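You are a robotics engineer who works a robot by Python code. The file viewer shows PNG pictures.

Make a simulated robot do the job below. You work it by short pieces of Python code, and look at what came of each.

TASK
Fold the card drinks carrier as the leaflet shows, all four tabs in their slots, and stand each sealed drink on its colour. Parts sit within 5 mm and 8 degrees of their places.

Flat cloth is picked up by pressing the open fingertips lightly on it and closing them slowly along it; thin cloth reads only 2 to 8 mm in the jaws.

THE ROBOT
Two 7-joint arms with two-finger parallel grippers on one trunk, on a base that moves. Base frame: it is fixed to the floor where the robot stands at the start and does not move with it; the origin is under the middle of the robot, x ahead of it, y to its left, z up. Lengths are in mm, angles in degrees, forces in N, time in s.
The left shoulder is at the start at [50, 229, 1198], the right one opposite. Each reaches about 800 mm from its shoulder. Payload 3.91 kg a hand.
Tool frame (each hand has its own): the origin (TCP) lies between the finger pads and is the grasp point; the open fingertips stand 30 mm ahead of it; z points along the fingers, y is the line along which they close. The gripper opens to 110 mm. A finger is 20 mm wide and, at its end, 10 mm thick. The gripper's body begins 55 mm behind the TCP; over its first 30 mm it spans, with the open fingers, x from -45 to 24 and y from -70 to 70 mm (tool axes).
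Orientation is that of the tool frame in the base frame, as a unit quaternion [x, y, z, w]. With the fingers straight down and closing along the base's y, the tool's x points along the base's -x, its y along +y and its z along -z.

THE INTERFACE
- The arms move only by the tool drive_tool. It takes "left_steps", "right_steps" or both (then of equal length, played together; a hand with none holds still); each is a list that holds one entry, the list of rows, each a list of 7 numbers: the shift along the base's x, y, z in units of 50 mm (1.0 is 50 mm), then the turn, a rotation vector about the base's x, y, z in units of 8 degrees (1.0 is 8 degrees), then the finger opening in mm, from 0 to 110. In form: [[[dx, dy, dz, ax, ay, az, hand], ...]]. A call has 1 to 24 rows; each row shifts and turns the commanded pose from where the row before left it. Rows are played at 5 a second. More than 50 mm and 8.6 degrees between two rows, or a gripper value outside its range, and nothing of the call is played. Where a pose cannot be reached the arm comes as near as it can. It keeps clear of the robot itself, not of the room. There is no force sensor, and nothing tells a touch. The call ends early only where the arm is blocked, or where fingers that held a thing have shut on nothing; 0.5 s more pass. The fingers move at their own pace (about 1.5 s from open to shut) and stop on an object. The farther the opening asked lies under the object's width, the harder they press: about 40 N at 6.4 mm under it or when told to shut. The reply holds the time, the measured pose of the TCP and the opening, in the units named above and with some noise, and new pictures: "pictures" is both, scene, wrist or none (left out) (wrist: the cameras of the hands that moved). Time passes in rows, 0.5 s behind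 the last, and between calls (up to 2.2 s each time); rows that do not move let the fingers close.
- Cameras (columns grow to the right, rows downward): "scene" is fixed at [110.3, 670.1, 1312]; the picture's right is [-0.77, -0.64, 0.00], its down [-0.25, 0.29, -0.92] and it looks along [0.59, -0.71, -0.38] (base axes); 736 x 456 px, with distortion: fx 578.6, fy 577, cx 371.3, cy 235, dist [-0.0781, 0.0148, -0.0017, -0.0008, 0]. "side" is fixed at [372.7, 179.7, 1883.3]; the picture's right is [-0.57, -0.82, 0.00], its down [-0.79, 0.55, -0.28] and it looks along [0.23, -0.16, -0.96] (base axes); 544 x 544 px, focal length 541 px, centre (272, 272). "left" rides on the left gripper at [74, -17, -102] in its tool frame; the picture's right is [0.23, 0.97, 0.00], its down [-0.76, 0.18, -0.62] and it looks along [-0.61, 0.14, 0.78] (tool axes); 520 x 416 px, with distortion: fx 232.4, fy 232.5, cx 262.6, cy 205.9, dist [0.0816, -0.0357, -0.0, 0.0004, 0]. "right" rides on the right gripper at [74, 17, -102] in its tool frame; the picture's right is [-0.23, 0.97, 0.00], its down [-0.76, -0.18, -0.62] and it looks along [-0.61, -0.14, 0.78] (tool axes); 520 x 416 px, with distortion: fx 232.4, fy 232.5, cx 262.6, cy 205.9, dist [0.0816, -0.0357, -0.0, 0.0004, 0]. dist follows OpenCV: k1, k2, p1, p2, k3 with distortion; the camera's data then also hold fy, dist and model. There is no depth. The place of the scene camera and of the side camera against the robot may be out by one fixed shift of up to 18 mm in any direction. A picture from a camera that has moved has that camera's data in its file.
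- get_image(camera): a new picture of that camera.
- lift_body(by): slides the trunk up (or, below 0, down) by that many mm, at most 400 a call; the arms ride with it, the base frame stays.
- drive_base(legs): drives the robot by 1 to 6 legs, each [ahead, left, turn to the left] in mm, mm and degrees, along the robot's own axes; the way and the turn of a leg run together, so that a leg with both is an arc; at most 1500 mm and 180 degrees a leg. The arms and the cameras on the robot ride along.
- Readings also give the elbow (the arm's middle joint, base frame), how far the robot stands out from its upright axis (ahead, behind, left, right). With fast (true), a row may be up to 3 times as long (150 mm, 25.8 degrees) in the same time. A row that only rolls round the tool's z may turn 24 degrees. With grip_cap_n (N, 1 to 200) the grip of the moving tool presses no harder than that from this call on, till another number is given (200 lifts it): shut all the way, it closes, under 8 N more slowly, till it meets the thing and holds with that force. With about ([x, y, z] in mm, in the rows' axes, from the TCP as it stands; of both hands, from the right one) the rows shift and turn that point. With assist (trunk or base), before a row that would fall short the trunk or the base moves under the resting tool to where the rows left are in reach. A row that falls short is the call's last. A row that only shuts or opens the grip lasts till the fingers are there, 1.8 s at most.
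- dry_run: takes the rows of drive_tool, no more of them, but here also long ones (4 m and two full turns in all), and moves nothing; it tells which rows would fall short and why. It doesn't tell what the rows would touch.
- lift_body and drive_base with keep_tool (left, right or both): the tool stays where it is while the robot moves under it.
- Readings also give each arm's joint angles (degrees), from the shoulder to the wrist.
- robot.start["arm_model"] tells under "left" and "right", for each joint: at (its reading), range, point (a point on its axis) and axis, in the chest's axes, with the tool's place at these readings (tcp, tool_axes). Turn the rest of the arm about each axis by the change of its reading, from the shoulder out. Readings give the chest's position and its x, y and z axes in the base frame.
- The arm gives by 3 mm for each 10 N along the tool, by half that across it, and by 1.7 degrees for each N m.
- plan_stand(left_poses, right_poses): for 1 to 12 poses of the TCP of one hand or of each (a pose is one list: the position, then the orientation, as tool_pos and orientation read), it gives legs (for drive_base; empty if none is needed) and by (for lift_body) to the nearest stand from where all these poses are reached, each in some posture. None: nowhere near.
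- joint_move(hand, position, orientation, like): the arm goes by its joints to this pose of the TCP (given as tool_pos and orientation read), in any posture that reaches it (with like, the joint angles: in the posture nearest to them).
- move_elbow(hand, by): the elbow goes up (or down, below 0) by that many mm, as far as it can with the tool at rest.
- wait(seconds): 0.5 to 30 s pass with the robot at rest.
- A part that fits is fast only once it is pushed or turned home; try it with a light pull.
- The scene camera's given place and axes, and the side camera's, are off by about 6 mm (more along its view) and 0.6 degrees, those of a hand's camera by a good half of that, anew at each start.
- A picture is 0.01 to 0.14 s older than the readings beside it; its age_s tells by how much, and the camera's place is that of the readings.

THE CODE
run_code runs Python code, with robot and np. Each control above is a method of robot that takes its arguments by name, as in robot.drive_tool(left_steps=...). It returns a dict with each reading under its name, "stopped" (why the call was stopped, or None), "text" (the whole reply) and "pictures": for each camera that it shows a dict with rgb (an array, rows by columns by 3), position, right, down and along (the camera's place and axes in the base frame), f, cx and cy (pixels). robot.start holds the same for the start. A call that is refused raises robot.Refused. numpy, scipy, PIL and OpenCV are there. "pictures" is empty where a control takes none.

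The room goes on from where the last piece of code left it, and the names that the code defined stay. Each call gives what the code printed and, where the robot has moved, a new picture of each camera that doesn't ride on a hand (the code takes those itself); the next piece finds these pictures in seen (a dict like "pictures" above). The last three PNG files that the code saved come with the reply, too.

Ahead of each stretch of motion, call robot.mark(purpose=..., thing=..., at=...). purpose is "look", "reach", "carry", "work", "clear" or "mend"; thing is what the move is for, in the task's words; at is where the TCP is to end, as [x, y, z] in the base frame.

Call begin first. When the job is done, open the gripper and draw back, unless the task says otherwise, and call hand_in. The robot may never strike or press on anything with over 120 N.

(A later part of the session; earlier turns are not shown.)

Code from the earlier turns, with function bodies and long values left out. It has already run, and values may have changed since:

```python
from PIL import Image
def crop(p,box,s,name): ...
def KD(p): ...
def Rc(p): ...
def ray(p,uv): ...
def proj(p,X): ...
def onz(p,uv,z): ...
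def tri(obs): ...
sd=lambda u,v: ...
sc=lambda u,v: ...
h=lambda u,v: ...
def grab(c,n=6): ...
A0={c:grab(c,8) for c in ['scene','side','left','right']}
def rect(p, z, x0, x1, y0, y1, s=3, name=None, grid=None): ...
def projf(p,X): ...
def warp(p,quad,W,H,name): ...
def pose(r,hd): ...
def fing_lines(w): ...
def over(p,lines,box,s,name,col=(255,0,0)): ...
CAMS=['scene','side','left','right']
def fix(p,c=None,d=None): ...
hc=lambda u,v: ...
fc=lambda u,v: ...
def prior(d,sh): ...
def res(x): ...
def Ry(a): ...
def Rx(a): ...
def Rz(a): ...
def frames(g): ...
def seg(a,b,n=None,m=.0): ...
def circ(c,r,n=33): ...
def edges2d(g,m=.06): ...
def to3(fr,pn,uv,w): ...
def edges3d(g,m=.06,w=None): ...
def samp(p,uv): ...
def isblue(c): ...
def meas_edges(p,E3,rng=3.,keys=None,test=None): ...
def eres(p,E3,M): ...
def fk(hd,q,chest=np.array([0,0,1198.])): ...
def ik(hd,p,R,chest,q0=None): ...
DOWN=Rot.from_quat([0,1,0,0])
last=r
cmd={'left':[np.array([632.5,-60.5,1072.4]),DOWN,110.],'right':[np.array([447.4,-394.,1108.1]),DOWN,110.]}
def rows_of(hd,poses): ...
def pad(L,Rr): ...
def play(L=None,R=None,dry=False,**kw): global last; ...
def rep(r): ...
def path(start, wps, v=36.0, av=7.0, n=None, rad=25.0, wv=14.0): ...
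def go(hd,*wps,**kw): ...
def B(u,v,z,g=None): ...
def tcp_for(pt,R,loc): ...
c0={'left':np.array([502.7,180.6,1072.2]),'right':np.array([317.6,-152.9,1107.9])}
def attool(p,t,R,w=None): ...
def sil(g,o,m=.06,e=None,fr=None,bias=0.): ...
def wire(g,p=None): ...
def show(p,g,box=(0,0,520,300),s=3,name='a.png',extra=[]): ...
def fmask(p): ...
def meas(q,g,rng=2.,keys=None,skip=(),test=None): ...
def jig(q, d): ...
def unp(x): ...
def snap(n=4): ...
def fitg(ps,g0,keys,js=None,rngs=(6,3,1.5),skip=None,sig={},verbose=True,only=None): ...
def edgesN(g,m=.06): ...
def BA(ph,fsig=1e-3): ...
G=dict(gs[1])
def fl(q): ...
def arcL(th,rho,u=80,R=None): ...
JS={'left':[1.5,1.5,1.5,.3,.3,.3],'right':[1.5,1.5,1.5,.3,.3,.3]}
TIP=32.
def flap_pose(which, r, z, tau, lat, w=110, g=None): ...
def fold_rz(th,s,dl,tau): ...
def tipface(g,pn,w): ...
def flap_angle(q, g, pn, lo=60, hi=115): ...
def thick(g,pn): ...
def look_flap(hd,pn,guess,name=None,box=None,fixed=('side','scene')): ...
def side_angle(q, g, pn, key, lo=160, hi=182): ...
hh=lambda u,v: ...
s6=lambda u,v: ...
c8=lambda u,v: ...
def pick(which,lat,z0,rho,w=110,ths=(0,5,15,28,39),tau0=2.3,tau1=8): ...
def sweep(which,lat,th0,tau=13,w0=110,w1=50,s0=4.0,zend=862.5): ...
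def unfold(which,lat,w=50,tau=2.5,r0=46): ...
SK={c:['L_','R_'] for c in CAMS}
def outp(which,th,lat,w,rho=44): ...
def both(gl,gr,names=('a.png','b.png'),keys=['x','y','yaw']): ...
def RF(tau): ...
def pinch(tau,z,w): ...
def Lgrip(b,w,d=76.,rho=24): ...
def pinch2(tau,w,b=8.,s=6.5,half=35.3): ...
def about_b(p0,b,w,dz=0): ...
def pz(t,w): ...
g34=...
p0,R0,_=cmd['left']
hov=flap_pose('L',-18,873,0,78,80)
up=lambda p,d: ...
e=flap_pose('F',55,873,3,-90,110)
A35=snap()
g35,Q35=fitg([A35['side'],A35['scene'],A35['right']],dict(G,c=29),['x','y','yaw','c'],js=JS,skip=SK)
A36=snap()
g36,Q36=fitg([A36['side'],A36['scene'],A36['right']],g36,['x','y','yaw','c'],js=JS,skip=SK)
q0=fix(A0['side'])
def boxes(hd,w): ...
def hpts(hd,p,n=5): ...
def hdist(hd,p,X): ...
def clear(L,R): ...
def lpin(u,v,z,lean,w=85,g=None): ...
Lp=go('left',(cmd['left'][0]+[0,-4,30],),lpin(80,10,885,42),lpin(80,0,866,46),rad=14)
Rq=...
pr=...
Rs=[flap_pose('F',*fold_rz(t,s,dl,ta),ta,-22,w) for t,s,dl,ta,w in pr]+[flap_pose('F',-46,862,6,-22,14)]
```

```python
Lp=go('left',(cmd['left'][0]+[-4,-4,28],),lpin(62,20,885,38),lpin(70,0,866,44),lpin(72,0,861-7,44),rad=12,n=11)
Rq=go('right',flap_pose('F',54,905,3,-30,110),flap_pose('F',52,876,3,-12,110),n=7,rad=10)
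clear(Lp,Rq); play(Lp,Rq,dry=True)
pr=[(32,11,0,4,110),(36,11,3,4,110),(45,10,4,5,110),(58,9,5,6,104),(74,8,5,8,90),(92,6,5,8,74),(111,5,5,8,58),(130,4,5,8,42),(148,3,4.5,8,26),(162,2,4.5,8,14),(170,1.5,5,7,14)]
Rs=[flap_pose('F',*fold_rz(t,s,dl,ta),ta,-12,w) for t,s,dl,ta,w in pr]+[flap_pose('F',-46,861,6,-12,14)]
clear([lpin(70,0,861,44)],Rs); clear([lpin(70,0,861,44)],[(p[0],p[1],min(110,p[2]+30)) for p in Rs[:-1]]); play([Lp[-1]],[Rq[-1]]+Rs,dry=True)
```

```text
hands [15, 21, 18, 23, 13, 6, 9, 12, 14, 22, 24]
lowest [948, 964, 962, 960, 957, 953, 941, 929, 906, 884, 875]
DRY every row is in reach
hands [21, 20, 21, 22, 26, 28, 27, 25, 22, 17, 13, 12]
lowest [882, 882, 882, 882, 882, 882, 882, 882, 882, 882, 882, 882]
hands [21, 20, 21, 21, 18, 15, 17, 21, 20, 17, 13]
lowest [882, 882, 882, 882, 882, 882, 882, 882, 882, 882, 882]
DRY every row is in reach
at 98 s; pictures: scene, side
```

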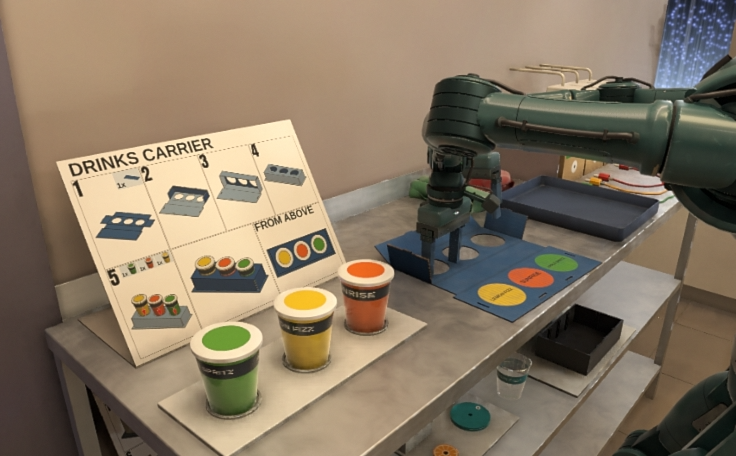

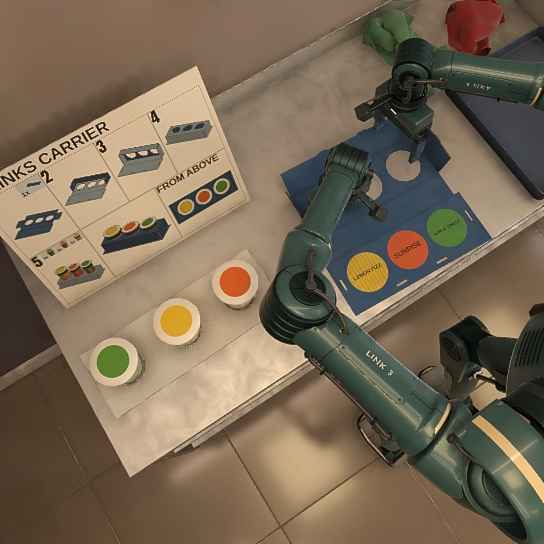

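```python
Lp=go('left',(cmd['left'][0]+[-4,-2,28],),lpin(52,58,886,27),lpin(60,8,878,42),lpin(70,0,863,44),rad=14,n=10)+[lpin(71,0,857.5,44),lpin(72,0,854,44)]
Rq=[tuple(cmd['right'])]+go('right',flap_pose('F',54,905,3,-36,110),flap_pose('F',52,876,3,-12,110),n=9,rad=10)
clear(Lp,Rq)
robot.mark(purpose='mend',thing='deck of the carrier (it swung; pin it in line with the long flap)',at=Lp[-1][0].tolist())
play(Lp,Rq)
A37=snap()
g37,Q37=fitg([A37['side'],A37['scene'],A37['right']],G,['x','y','yaw','c'],js=JS,skip=SK)
show(Q37[2],g37,name='a.png');show(attool(A37['left'],*pose(last,'left'),85),g37,name='b.png');crop(A37['scene'],(340,100,640,330),5,'c.png')
```

```text
hands [21, 23, 47, 42, 51, 40, 22, 18, 18, 22, 23, 24]
lowest [949, 964, 963, 961, 959, 951, 932, 912, 895, 884, 879, 875]
left cmd [ 610.81 -256.52  883.97] err [-2.71  0.72  7.03] fk err [-0.91 -0.75 10.13] rot [-0.08 -0.81 -0.25] w 83.9 q [  93.3    5.  -125.8  102.3 -144.2   67.3  -61.9]
right cmd [ 710.6  -277.    910.83] err [-2.   -1.2   0.17] fk err [ 0.48 -1.07  3.06] rot [-0.04  0.17 -0.2 ] w 109.6 q [ 79.3   1.8 -87.9  42.8 -96.4  85.7 -44. ]
t 100.8 chest [127.8, -240.1, 1193.6] [-414.0, 89.0]
left cam rep - cmd [-1.53 -0.79  4.57]
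right cam rep - cmd [ 0.93 -2.46  0.89]
{'x': (553.9, 0.09), 'y': (-251.78, 0.11), 'yaw': (-4.74, 0.04), 'c': (30.88, 0.5)}
 jig right [ 1.02  0.56  0.99 -0.02 -0.11 -0.1 ]
 n,rms [('side', 153, 0.13), ('scene', 197, 0.25), ('right', 83, 0.26)]
at 101 s; pictures: scene, side, a.png, b.png, c.png
```

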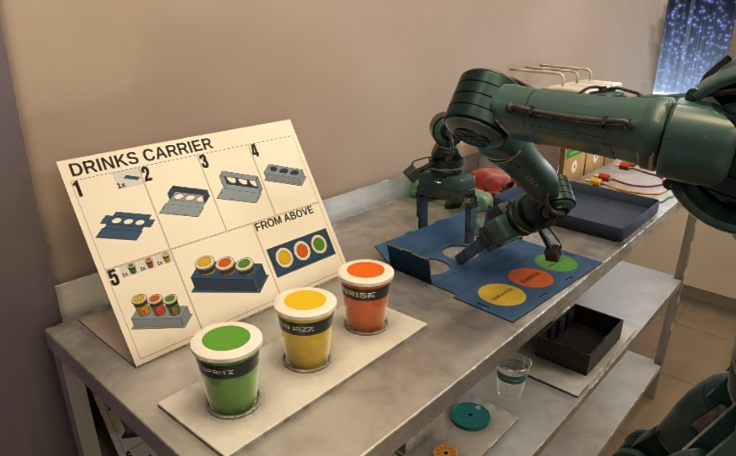

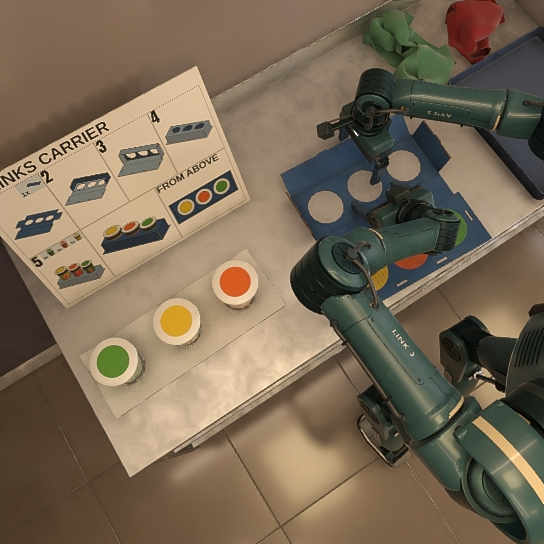

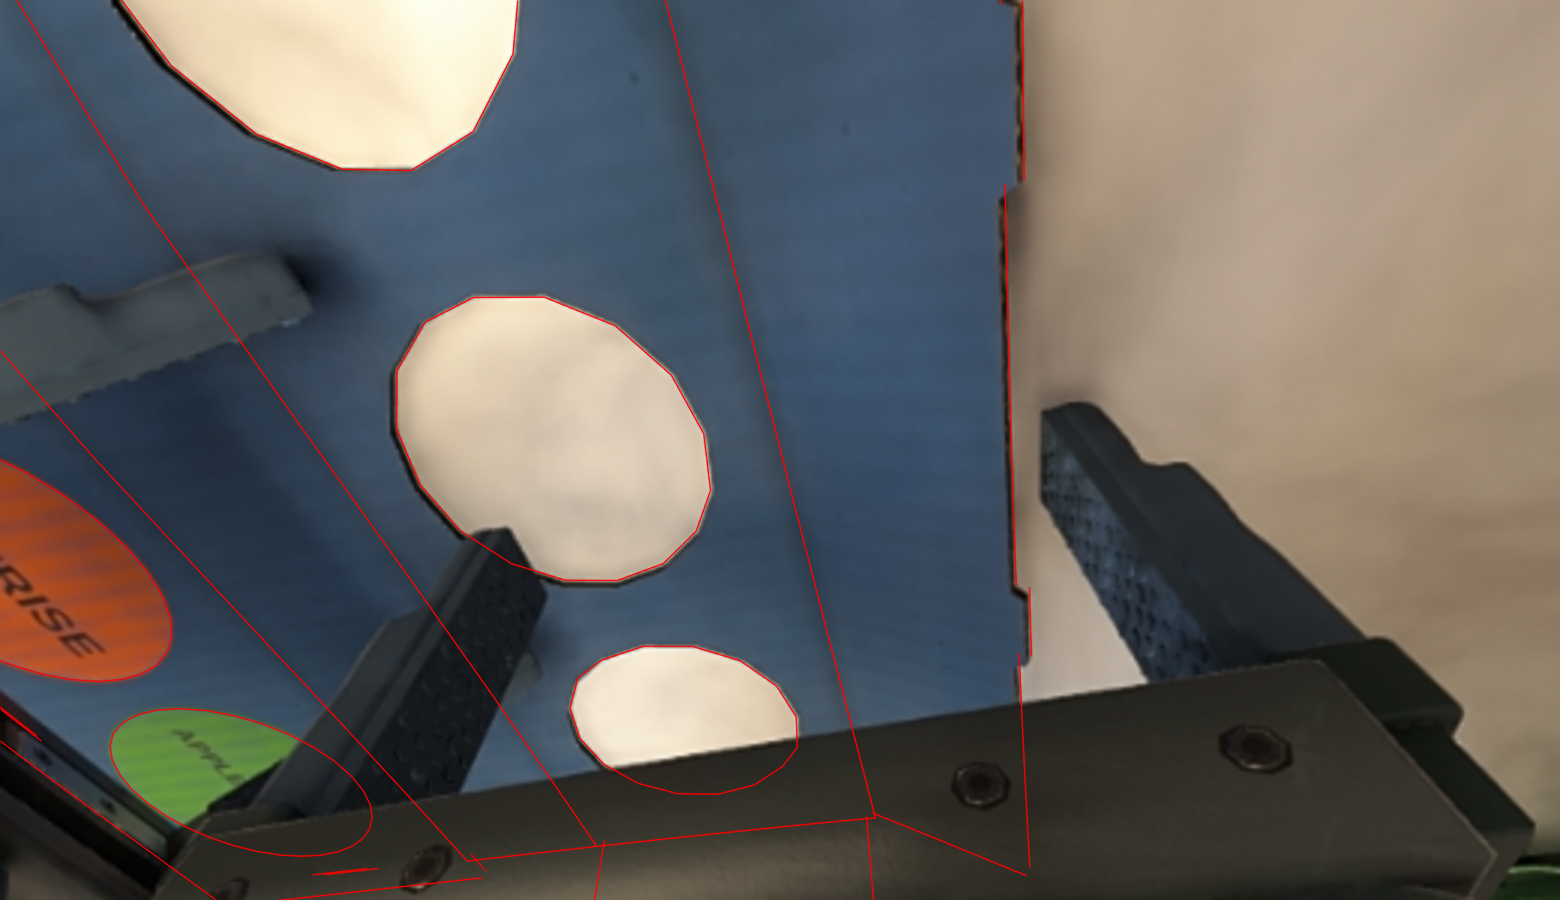

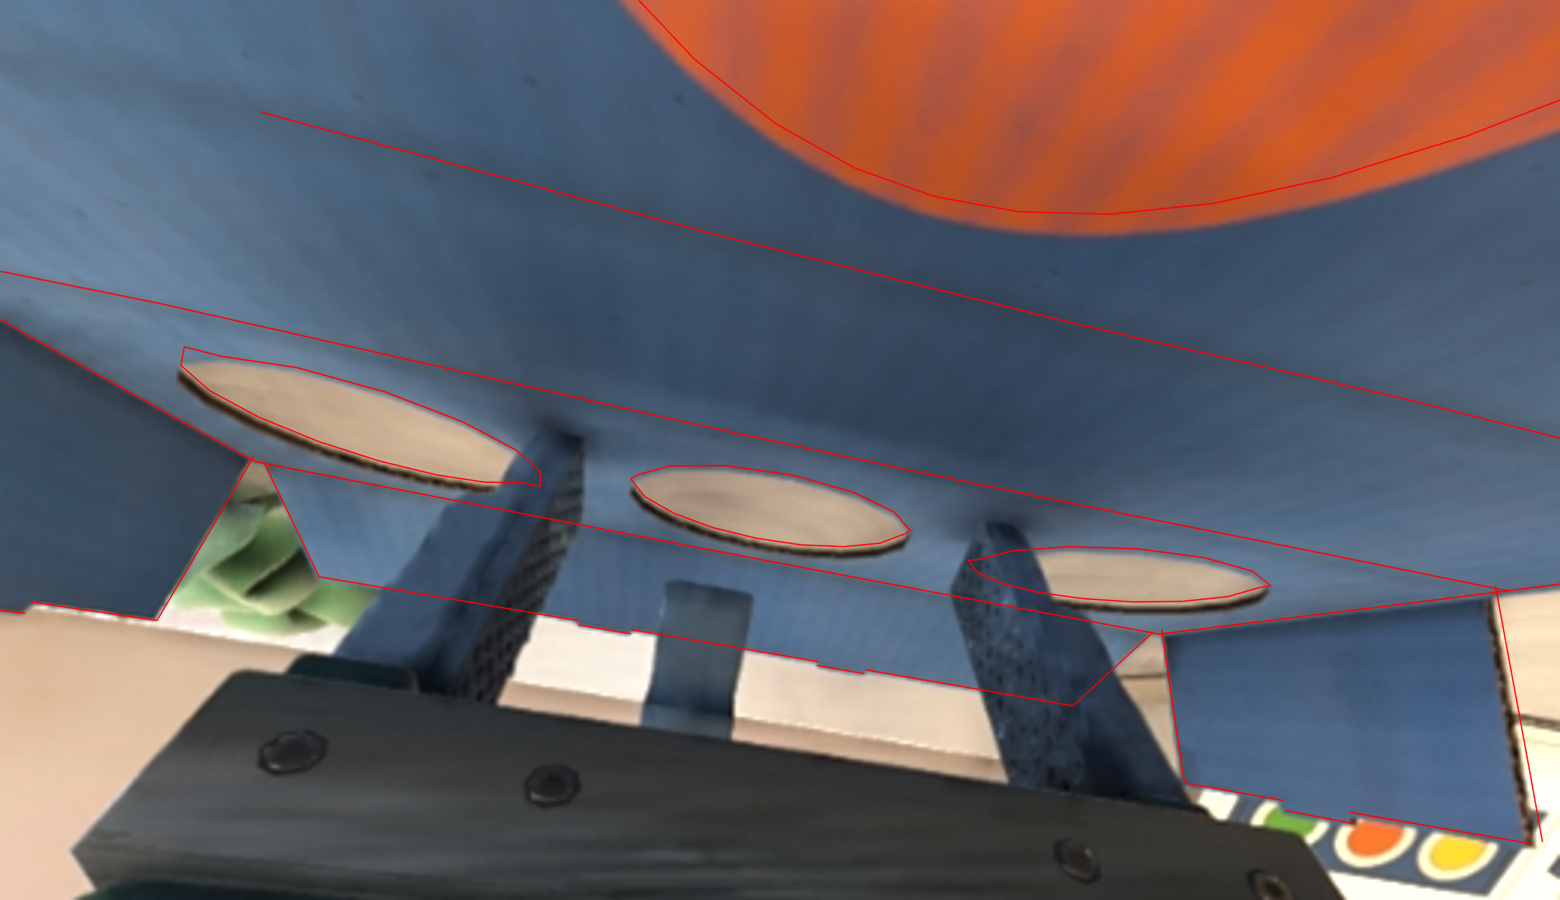

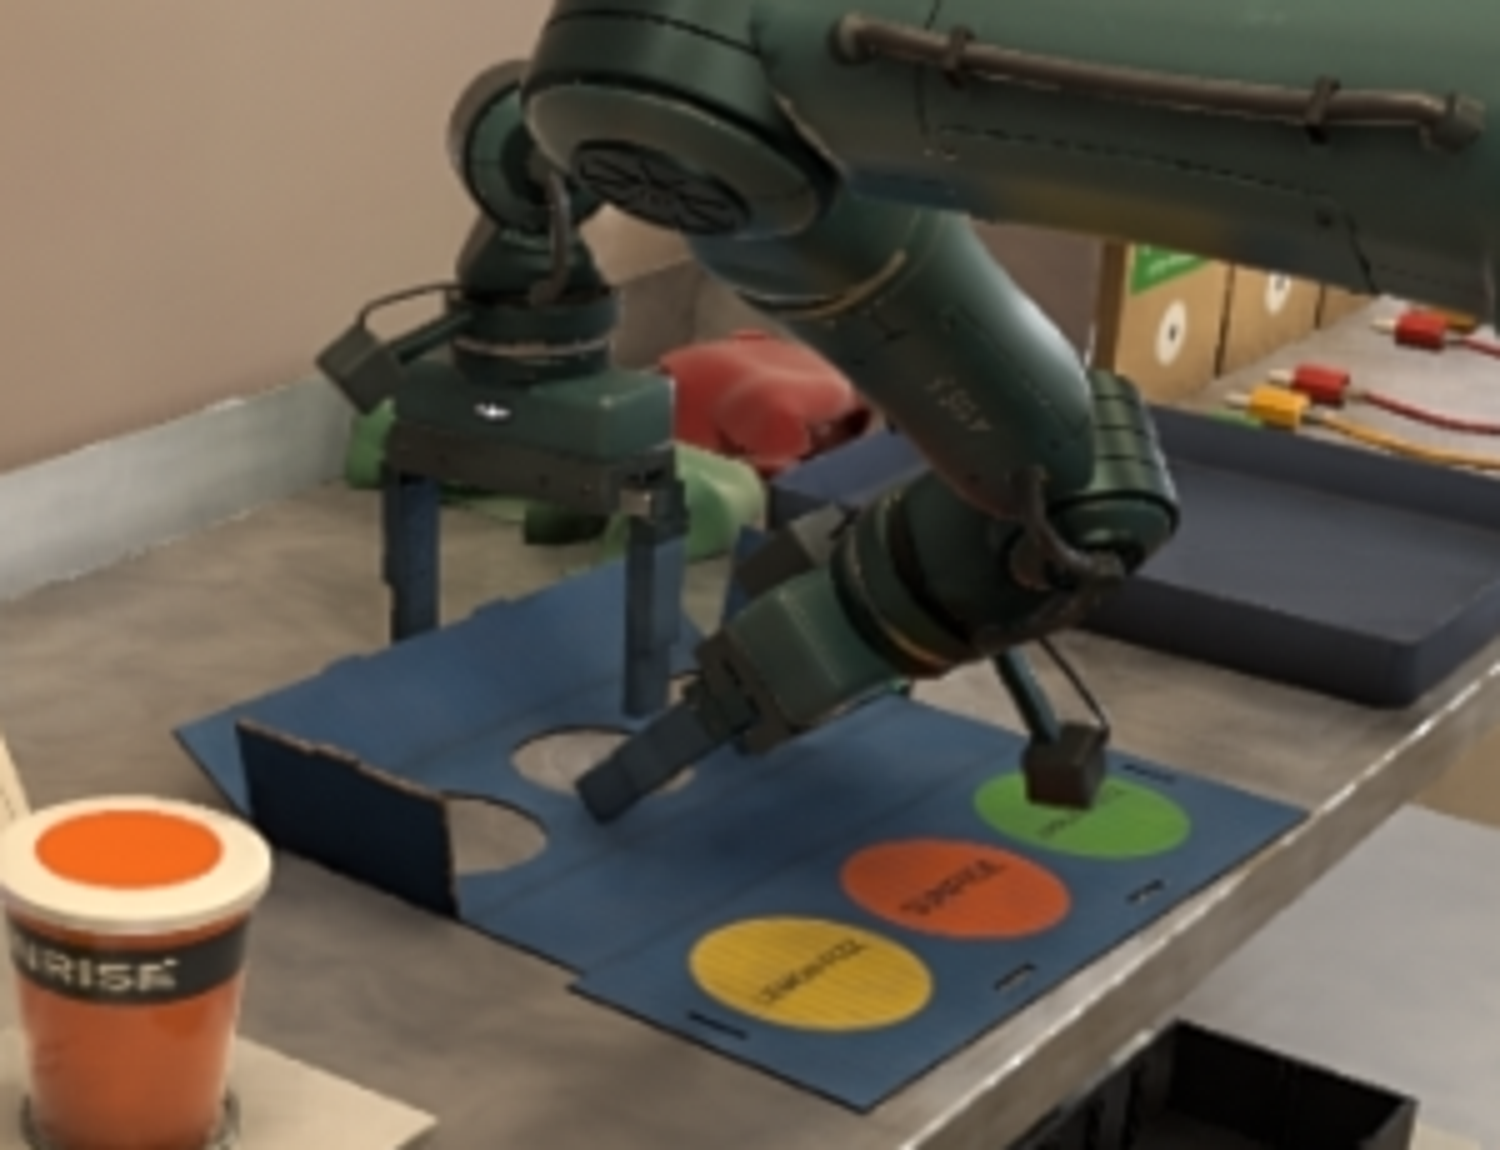

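```python
G.update({k:g37[k] for k in('x','y','yaw')})
pr=[(32,11,0,4,110),(36,12,3,4,110),(45,12,4,5,110),(58,11,5,6,104),(74,9,5,8,90),(92,7,5,8,74),(111,5,5,8,58),(130,4,5,8,42),(148,3,4.5,8,26),(162,2,4.5,8,14),(170,1.5,5,7,14)]
Rs=[flap_pose('F',*fold_rz(t,s,dl,ta),ta,-12,w) for t,s,dl,ta,w in pr]+[flap_pose('F',-46,861,6,-12,14)]
robot.mark(purpose='work',thing='long flap of the carrier (fold and press the crease)',at=Rs[-1][0].tolist())
play(None,Rs[:6])
A38=snap(2)
g38,Q38=fitg([A38['side'],A38['scene'],A38['right']],dict(G,c=90),['x','y','yaw'],js={'right':[3,3,3,.5,.5,.5]},skip={c:['L_','R_','front'] for c in CAMS},rngs=(9,5,3,1.5))
g38['c']=flap_angle(Q38[2],g38,'front',65,105)[0]; print(g38['c'])
show(Q38[2],g38,name='a.png');show(Q38[1],g38,(340,170,640,330),5,'c.png');
```

```text
left cmd [ 610.81 -256.52  883.97] err [-2.71  0.62  7.23] fk err [-1.47 -0.52 10.86] rot [-0.02 -0.82 -0.11] w 83.9 q [  93.4    5.  -125.8  102.5 -144.2   67.5  -61.8]
right cmd [ 679.73 -274.26  937.77] err [-0.13 -1.54  1.73] fk err [ 1.95 -1.41  4.83] rot [-0.06 -0.85 -0.29] w 75.2 q [ 81.    6.  -86.3  53.  -93.2  91.3 -38.2]
t 102.4 chest [129.4, -240.4, 1193.7] [-414.0, 89.0]
left cam rep - cmd [-1.53 -0.79  4.67]
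right cam rep - cmd [ 1.33 -3.33  0.39]
{'x': (554.03, 0.09), 'y': (-251.91, 0.12), 'yaw': (-4.78, 0.05)}
 jig right [ 2.92 -0.1   0.2  -0.14 -0.72 -0.16]
 n,rms [('side', 98, 0.13), ('scene', 159, 0.19), ('right', 86, 0.13)]
86.60237595617416
at 102 s; pictures: scene, side, a.png, c.png
```

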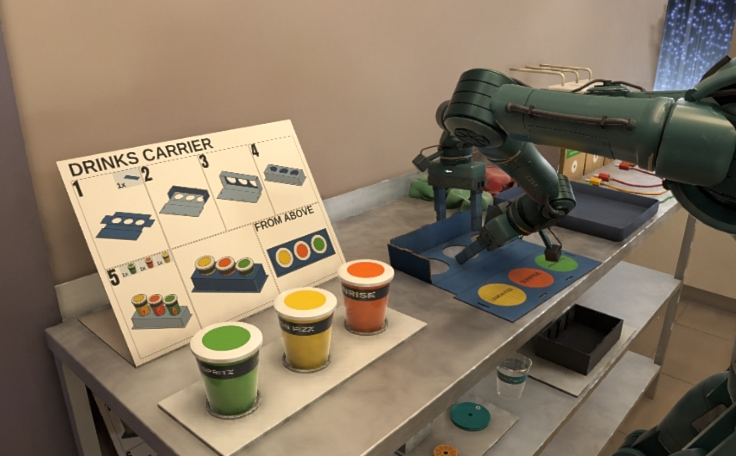

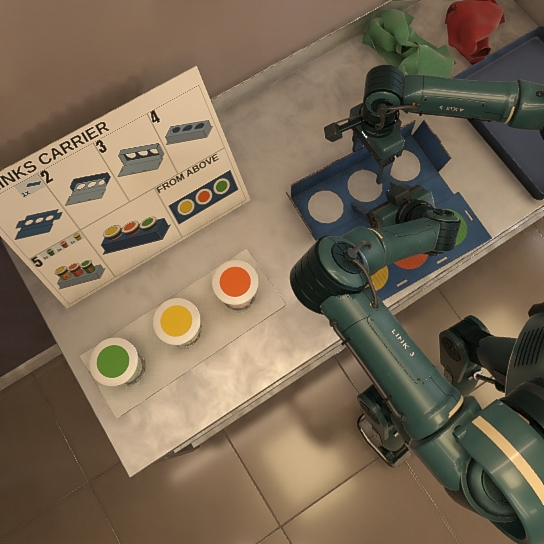

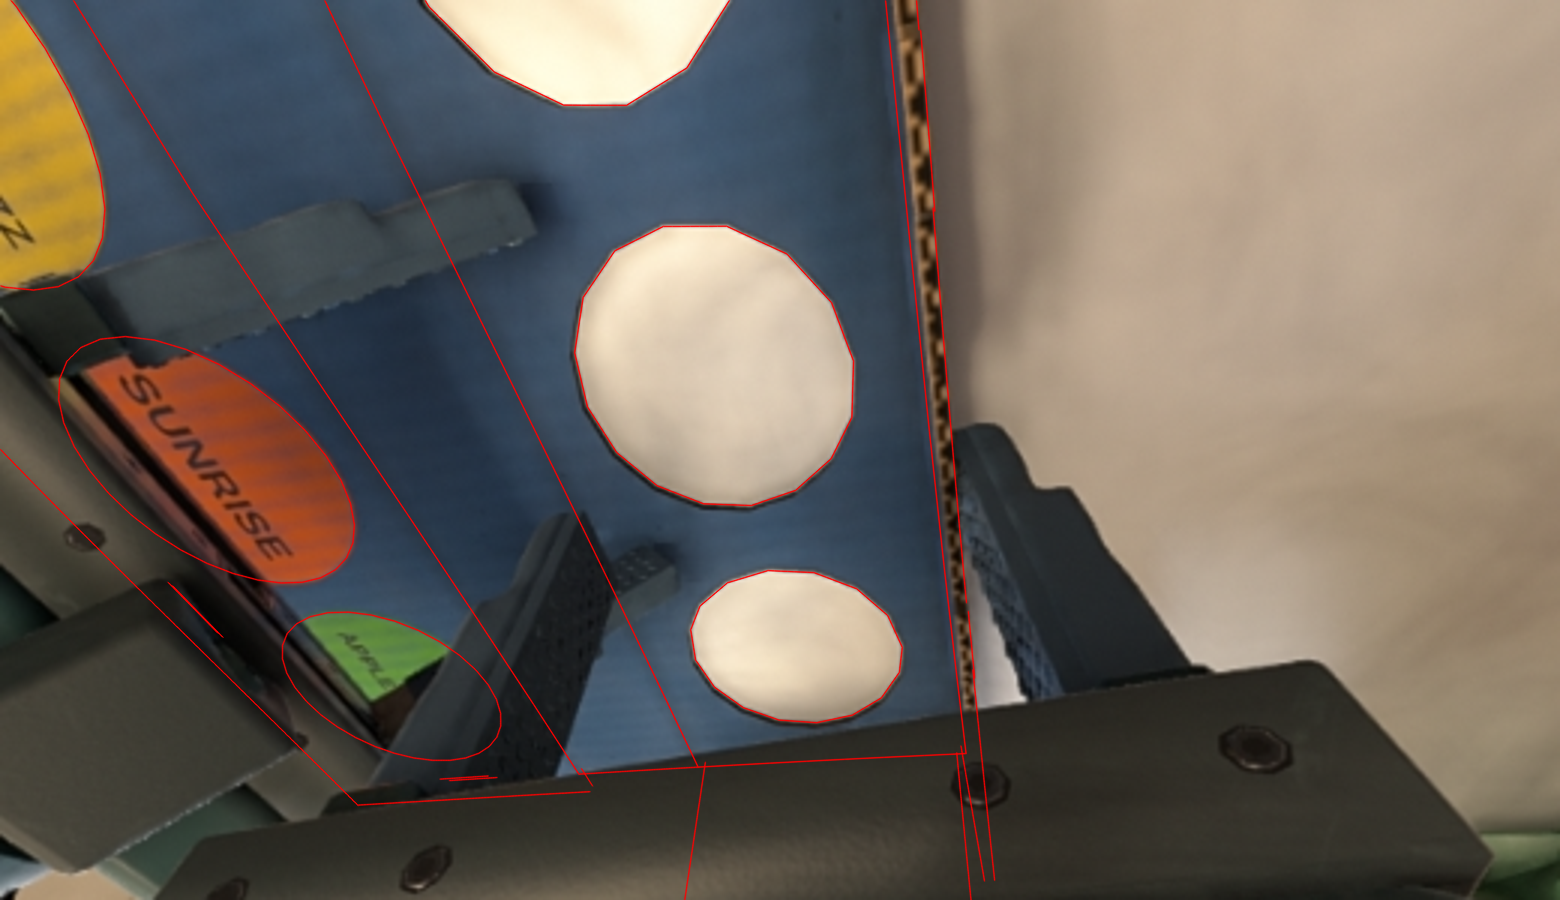

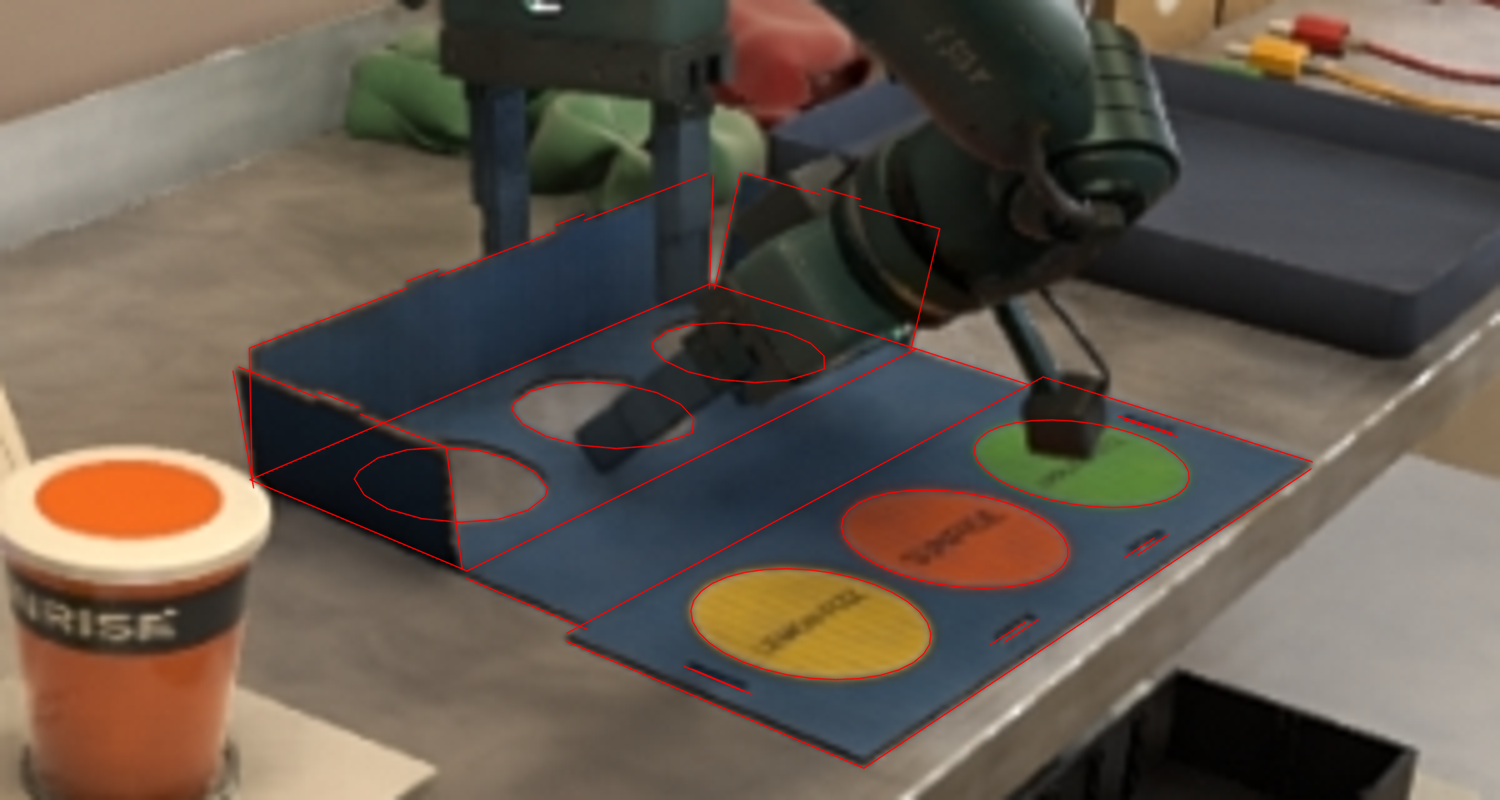

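```python
Rq=Rs[6:-2]+[flap_pose('F',-45,865,7,-12,14),flap_pose('F',-46,858.5,6,-12,14)]
play(None,Rq+[Rq[-1]]*4)
A39=snap(1); r39=last
Rq=[flap_pose('F',-46,866,6,-12,14)]+unfold('F',-12,14,5)[1:4]+[flap_pose('F',1,906.5,3,-12,20),flap_pose('F',9,906,1,-12,26),flap_pose('F',11,906,0,-12,26)]
play(None,Rq)
A40=snap()
g40,Q40=fitg([A40['side'],A40['scene'],A40['right']],dict(G,c=92),['x','y','yaw'],js=JS,skip={c:['L_','R_','front'] for c in CAMS})
g40['c']=flap_angle(Q40[2],g40,'front',70,110)[0]; print(g40['c'])
show(Q40[2],g40,name='a.png',extra=thick(g40,'front'));show(attool(A39['left'],*pose(r39,'left'),85),dict(g40,c=172),name='b.png');show(attool(A40['left'],*pose(last,'left'),85),g40,name='c.png');
```

```text
left cmd [ 610.81 -256.52  883.97] err [-2.81  0.62  7.03] fk err [ 0.28 -0.48 10.33] rot [ 0.08 -1.08 -0.06] w 83.9 q [  93.3    5.  -125.9  102.2 -144.5   67.3  -61.8]
right cmd [ 662.3  -272.81  891.06] err [-0.1  -0.89  8.24] fk err [ 2.17 -1.18 11.5 ] rot [-0.25  0.18 -0.2 ] w 13.8 q [ 77.2   7.9 -88.3  58.3 -95.8  87.1 -34.7]
t 104.5 chest [126.9, -240.4, 1192.8] [-414.0, 89.0]
left cam rep - cmd [-1.43 -1.59  5.47]
right cam rep - cmd [ 1.11 -1.46  9.08]
left cmd [ 610.81 -256.52  883.97] err [-2.71  0.62  7.03] fk err [-0.75 -0.8  11.06] rot [-0.12 -0.81 -0.15] w 83.9 q [  93.4    5.  -125.8  102.4 -144.3   67.4  -61.8]
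right cmd [ 709.76 -276.75  938.  ] err [-2.96  0.35  0.6 ] fk err [-0.85 -0.85  5.07] rot [-0.24  0.09 -0.04] w 25.9 q [ 82.    5.2 -87.8  51.1 -97.1  86.4 -39.1]
t 107.0 chest [128.5, -239.8, 1193.2] [-414.0, 89.0]
left cam rep - cmd [-0.13 -1.79  6.07]
right cam rep - cmd [-2.42 -2.69  1.4 ]
{'x': (554.36, 0.11), 'y': (-252.25, 0.13), 'yaw': (-4.64, 0.05)}
 jig right [-1.31  1.06  1.53 -0.24 -0.17  0.05]
 n,rms [('side', 107, 0.19), ('scene', 153, 0.34), ('right', 57, 0.13)]
91.29688426010506
at 107 s; pictures: scene, side, a.png, b.png, c.png
```

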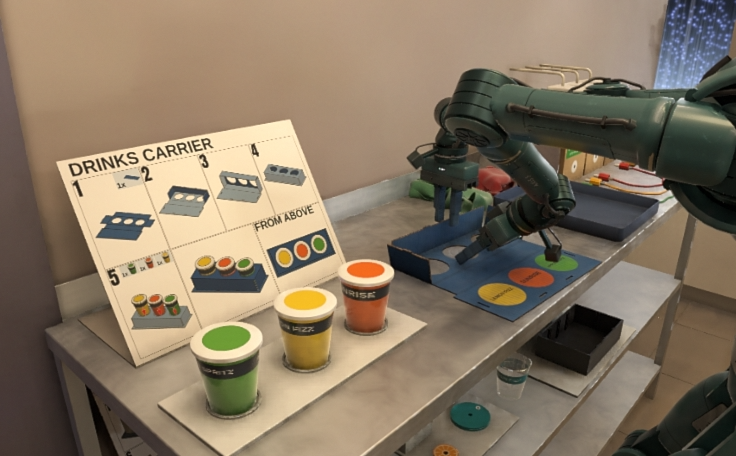

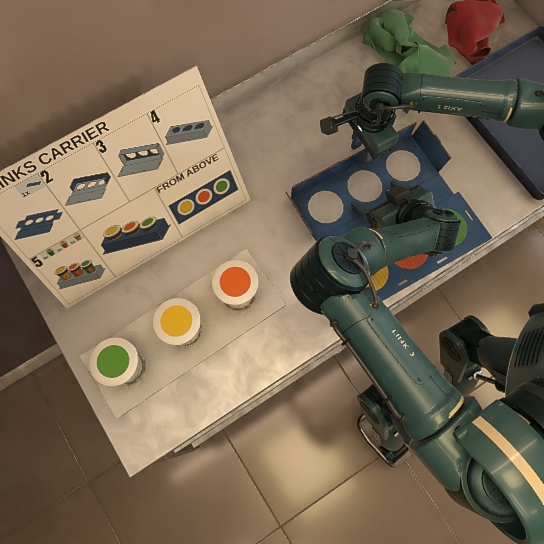

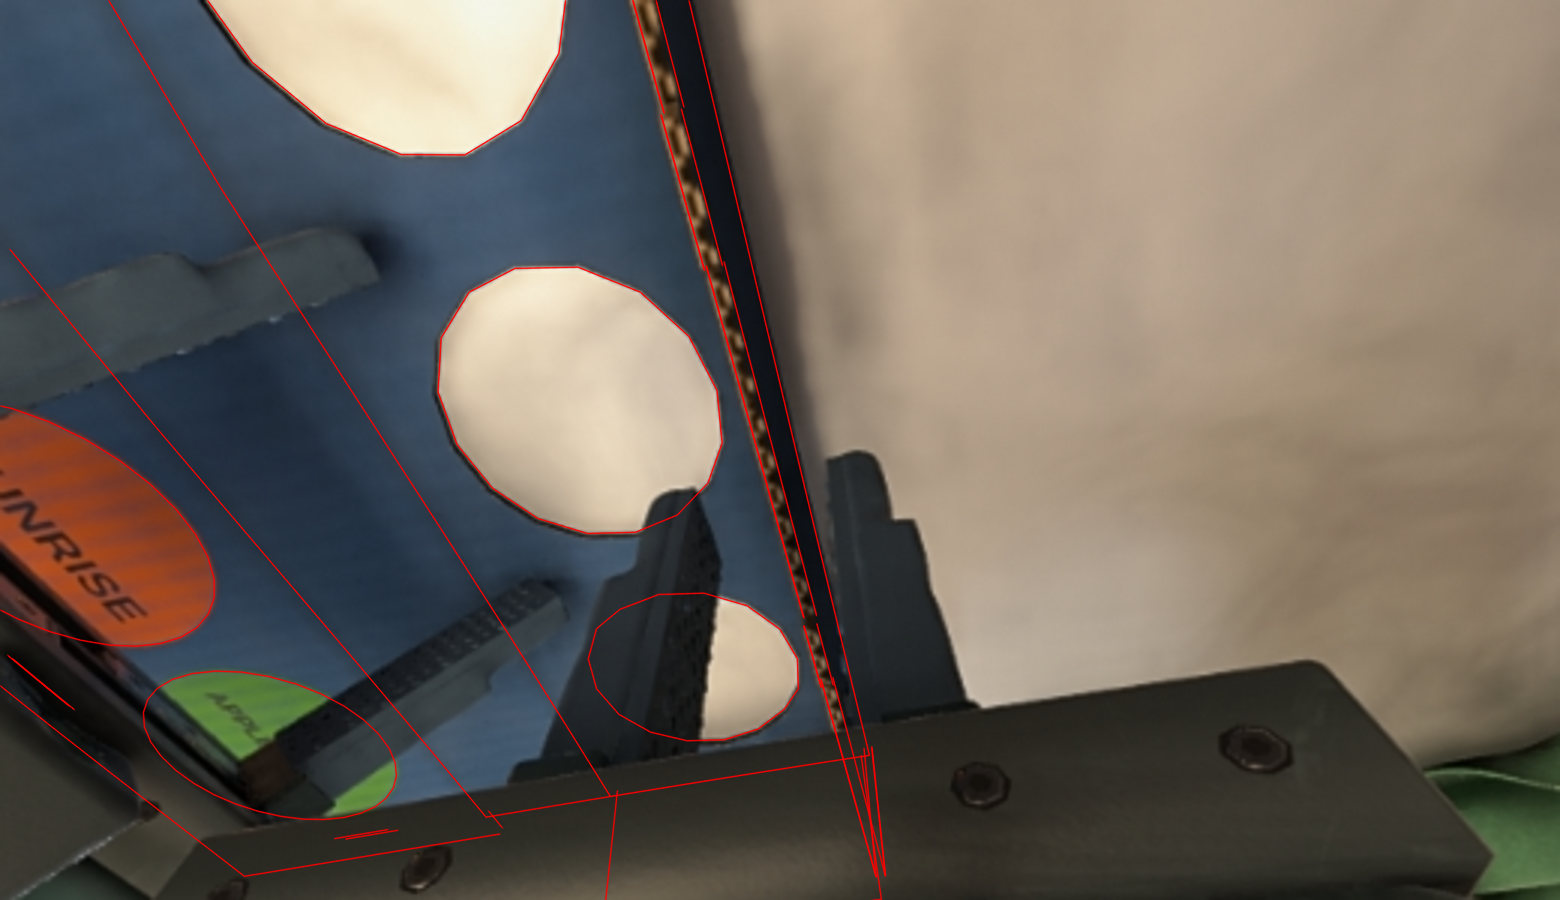

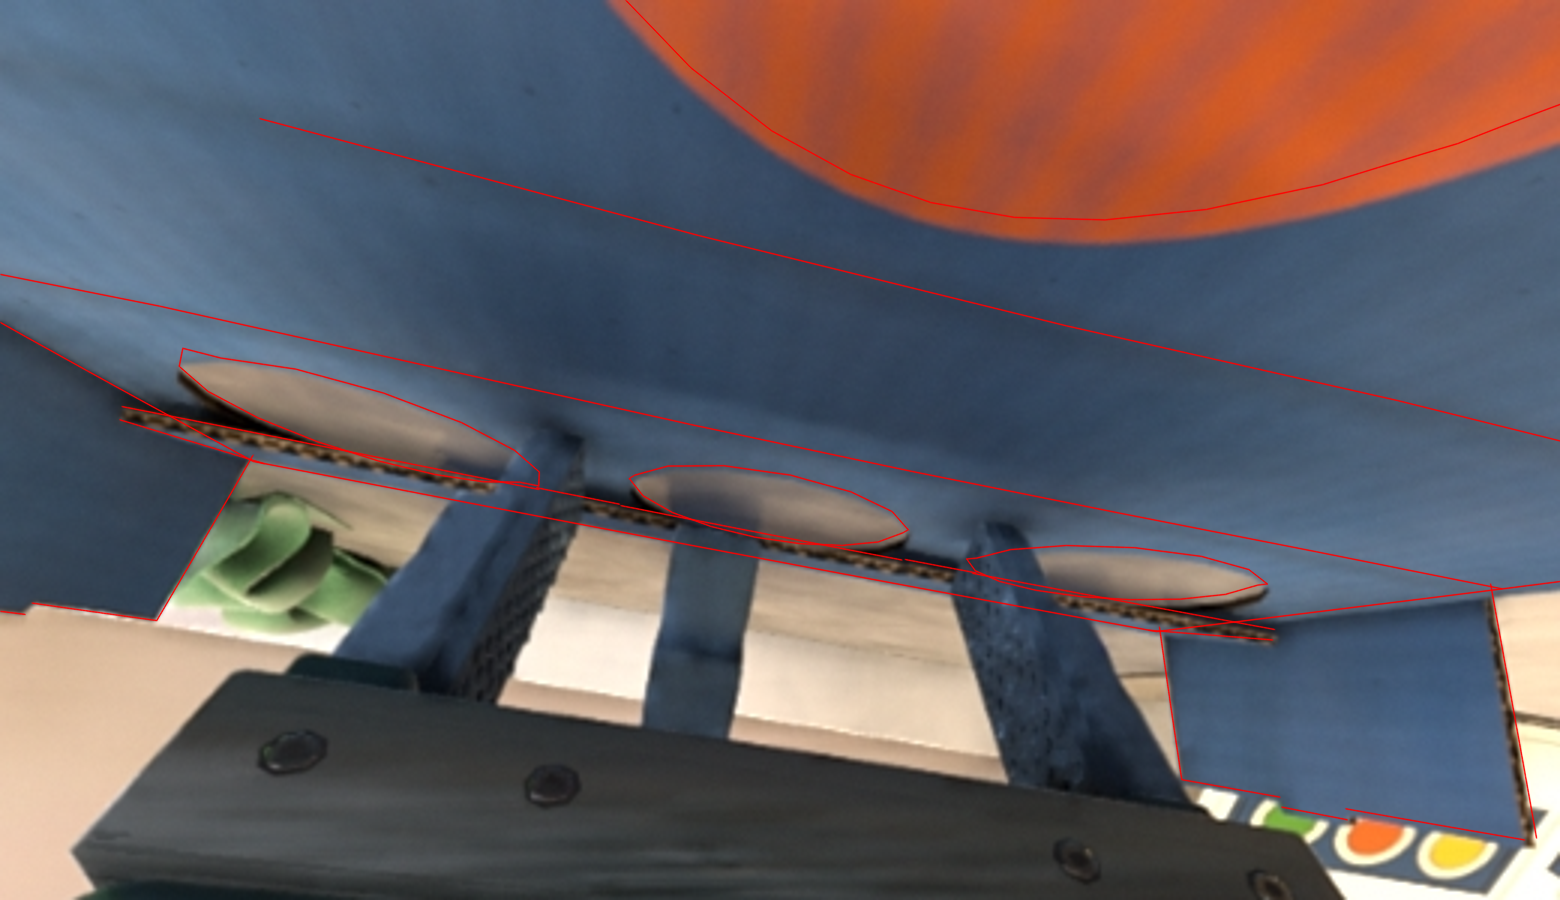

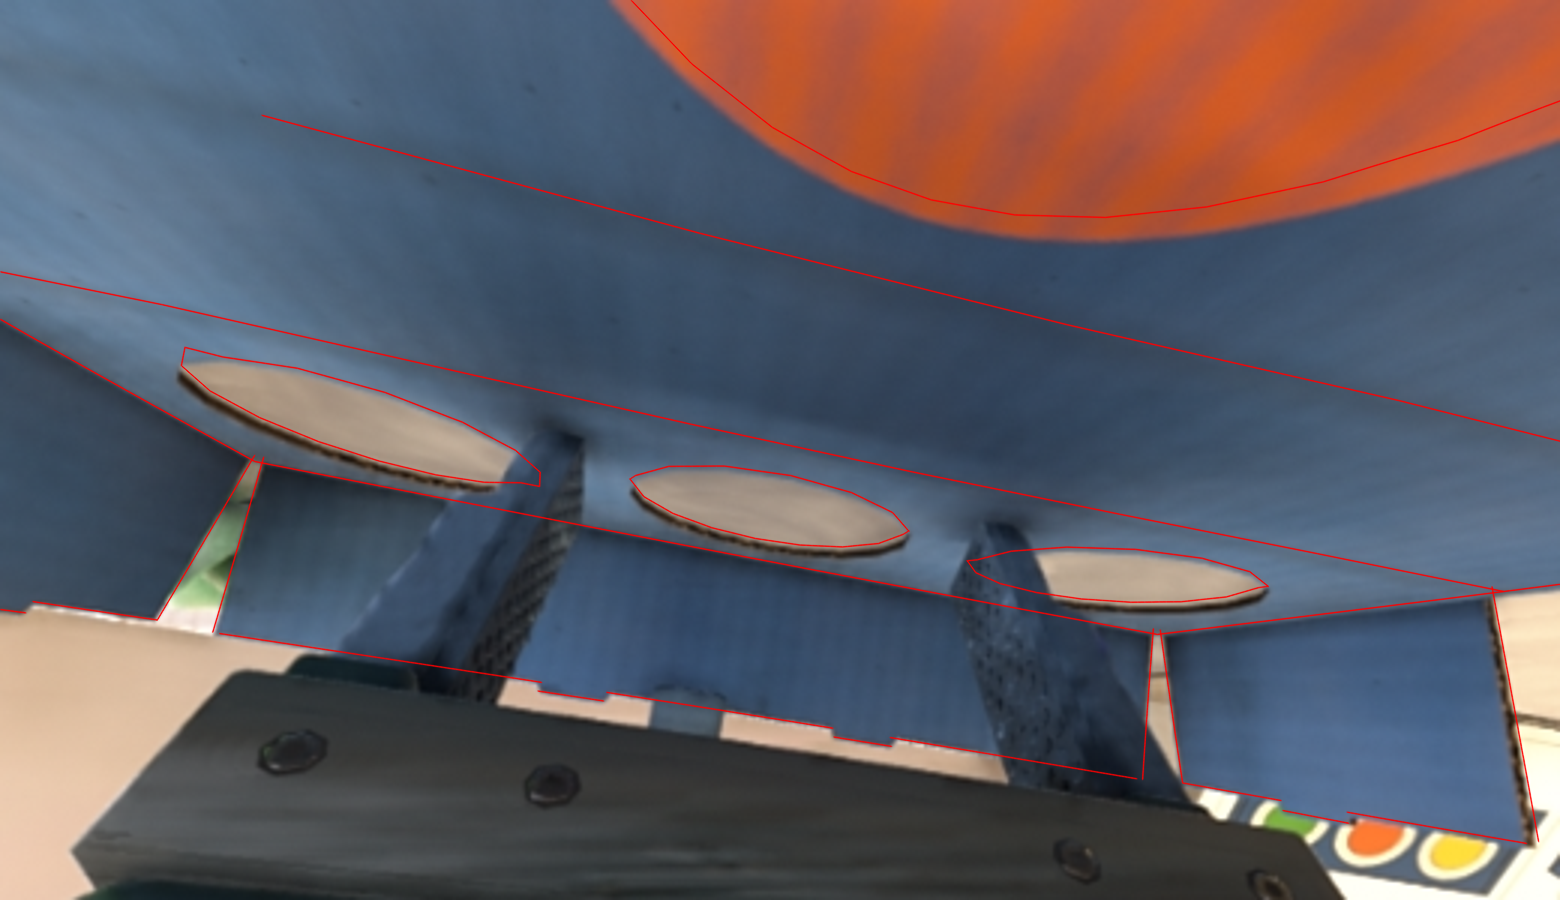

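```python
G.update(g40)
A=snap()
Image.fromarray(A['scene']['rgb']).resize((1472,912),Image.BICUBIC).save('a.png')
Image.fromarray(A['side']['rgb']).resize((1088,1088),Image.BICUBIC).save('b.png')
Image.fromarray(np.hstack([A['left']['rgb'],A['right']['rgb']])).resize((1560,624),Image.BICUBIC).save('c.png')
```

```text
left cam rep - cmd [-0.13 -1.79  6.07]
right cam rep - cmd [-2.42 -2.69  1.4 ]
at 107 s; pictures: a.png, b.png, c.png
```

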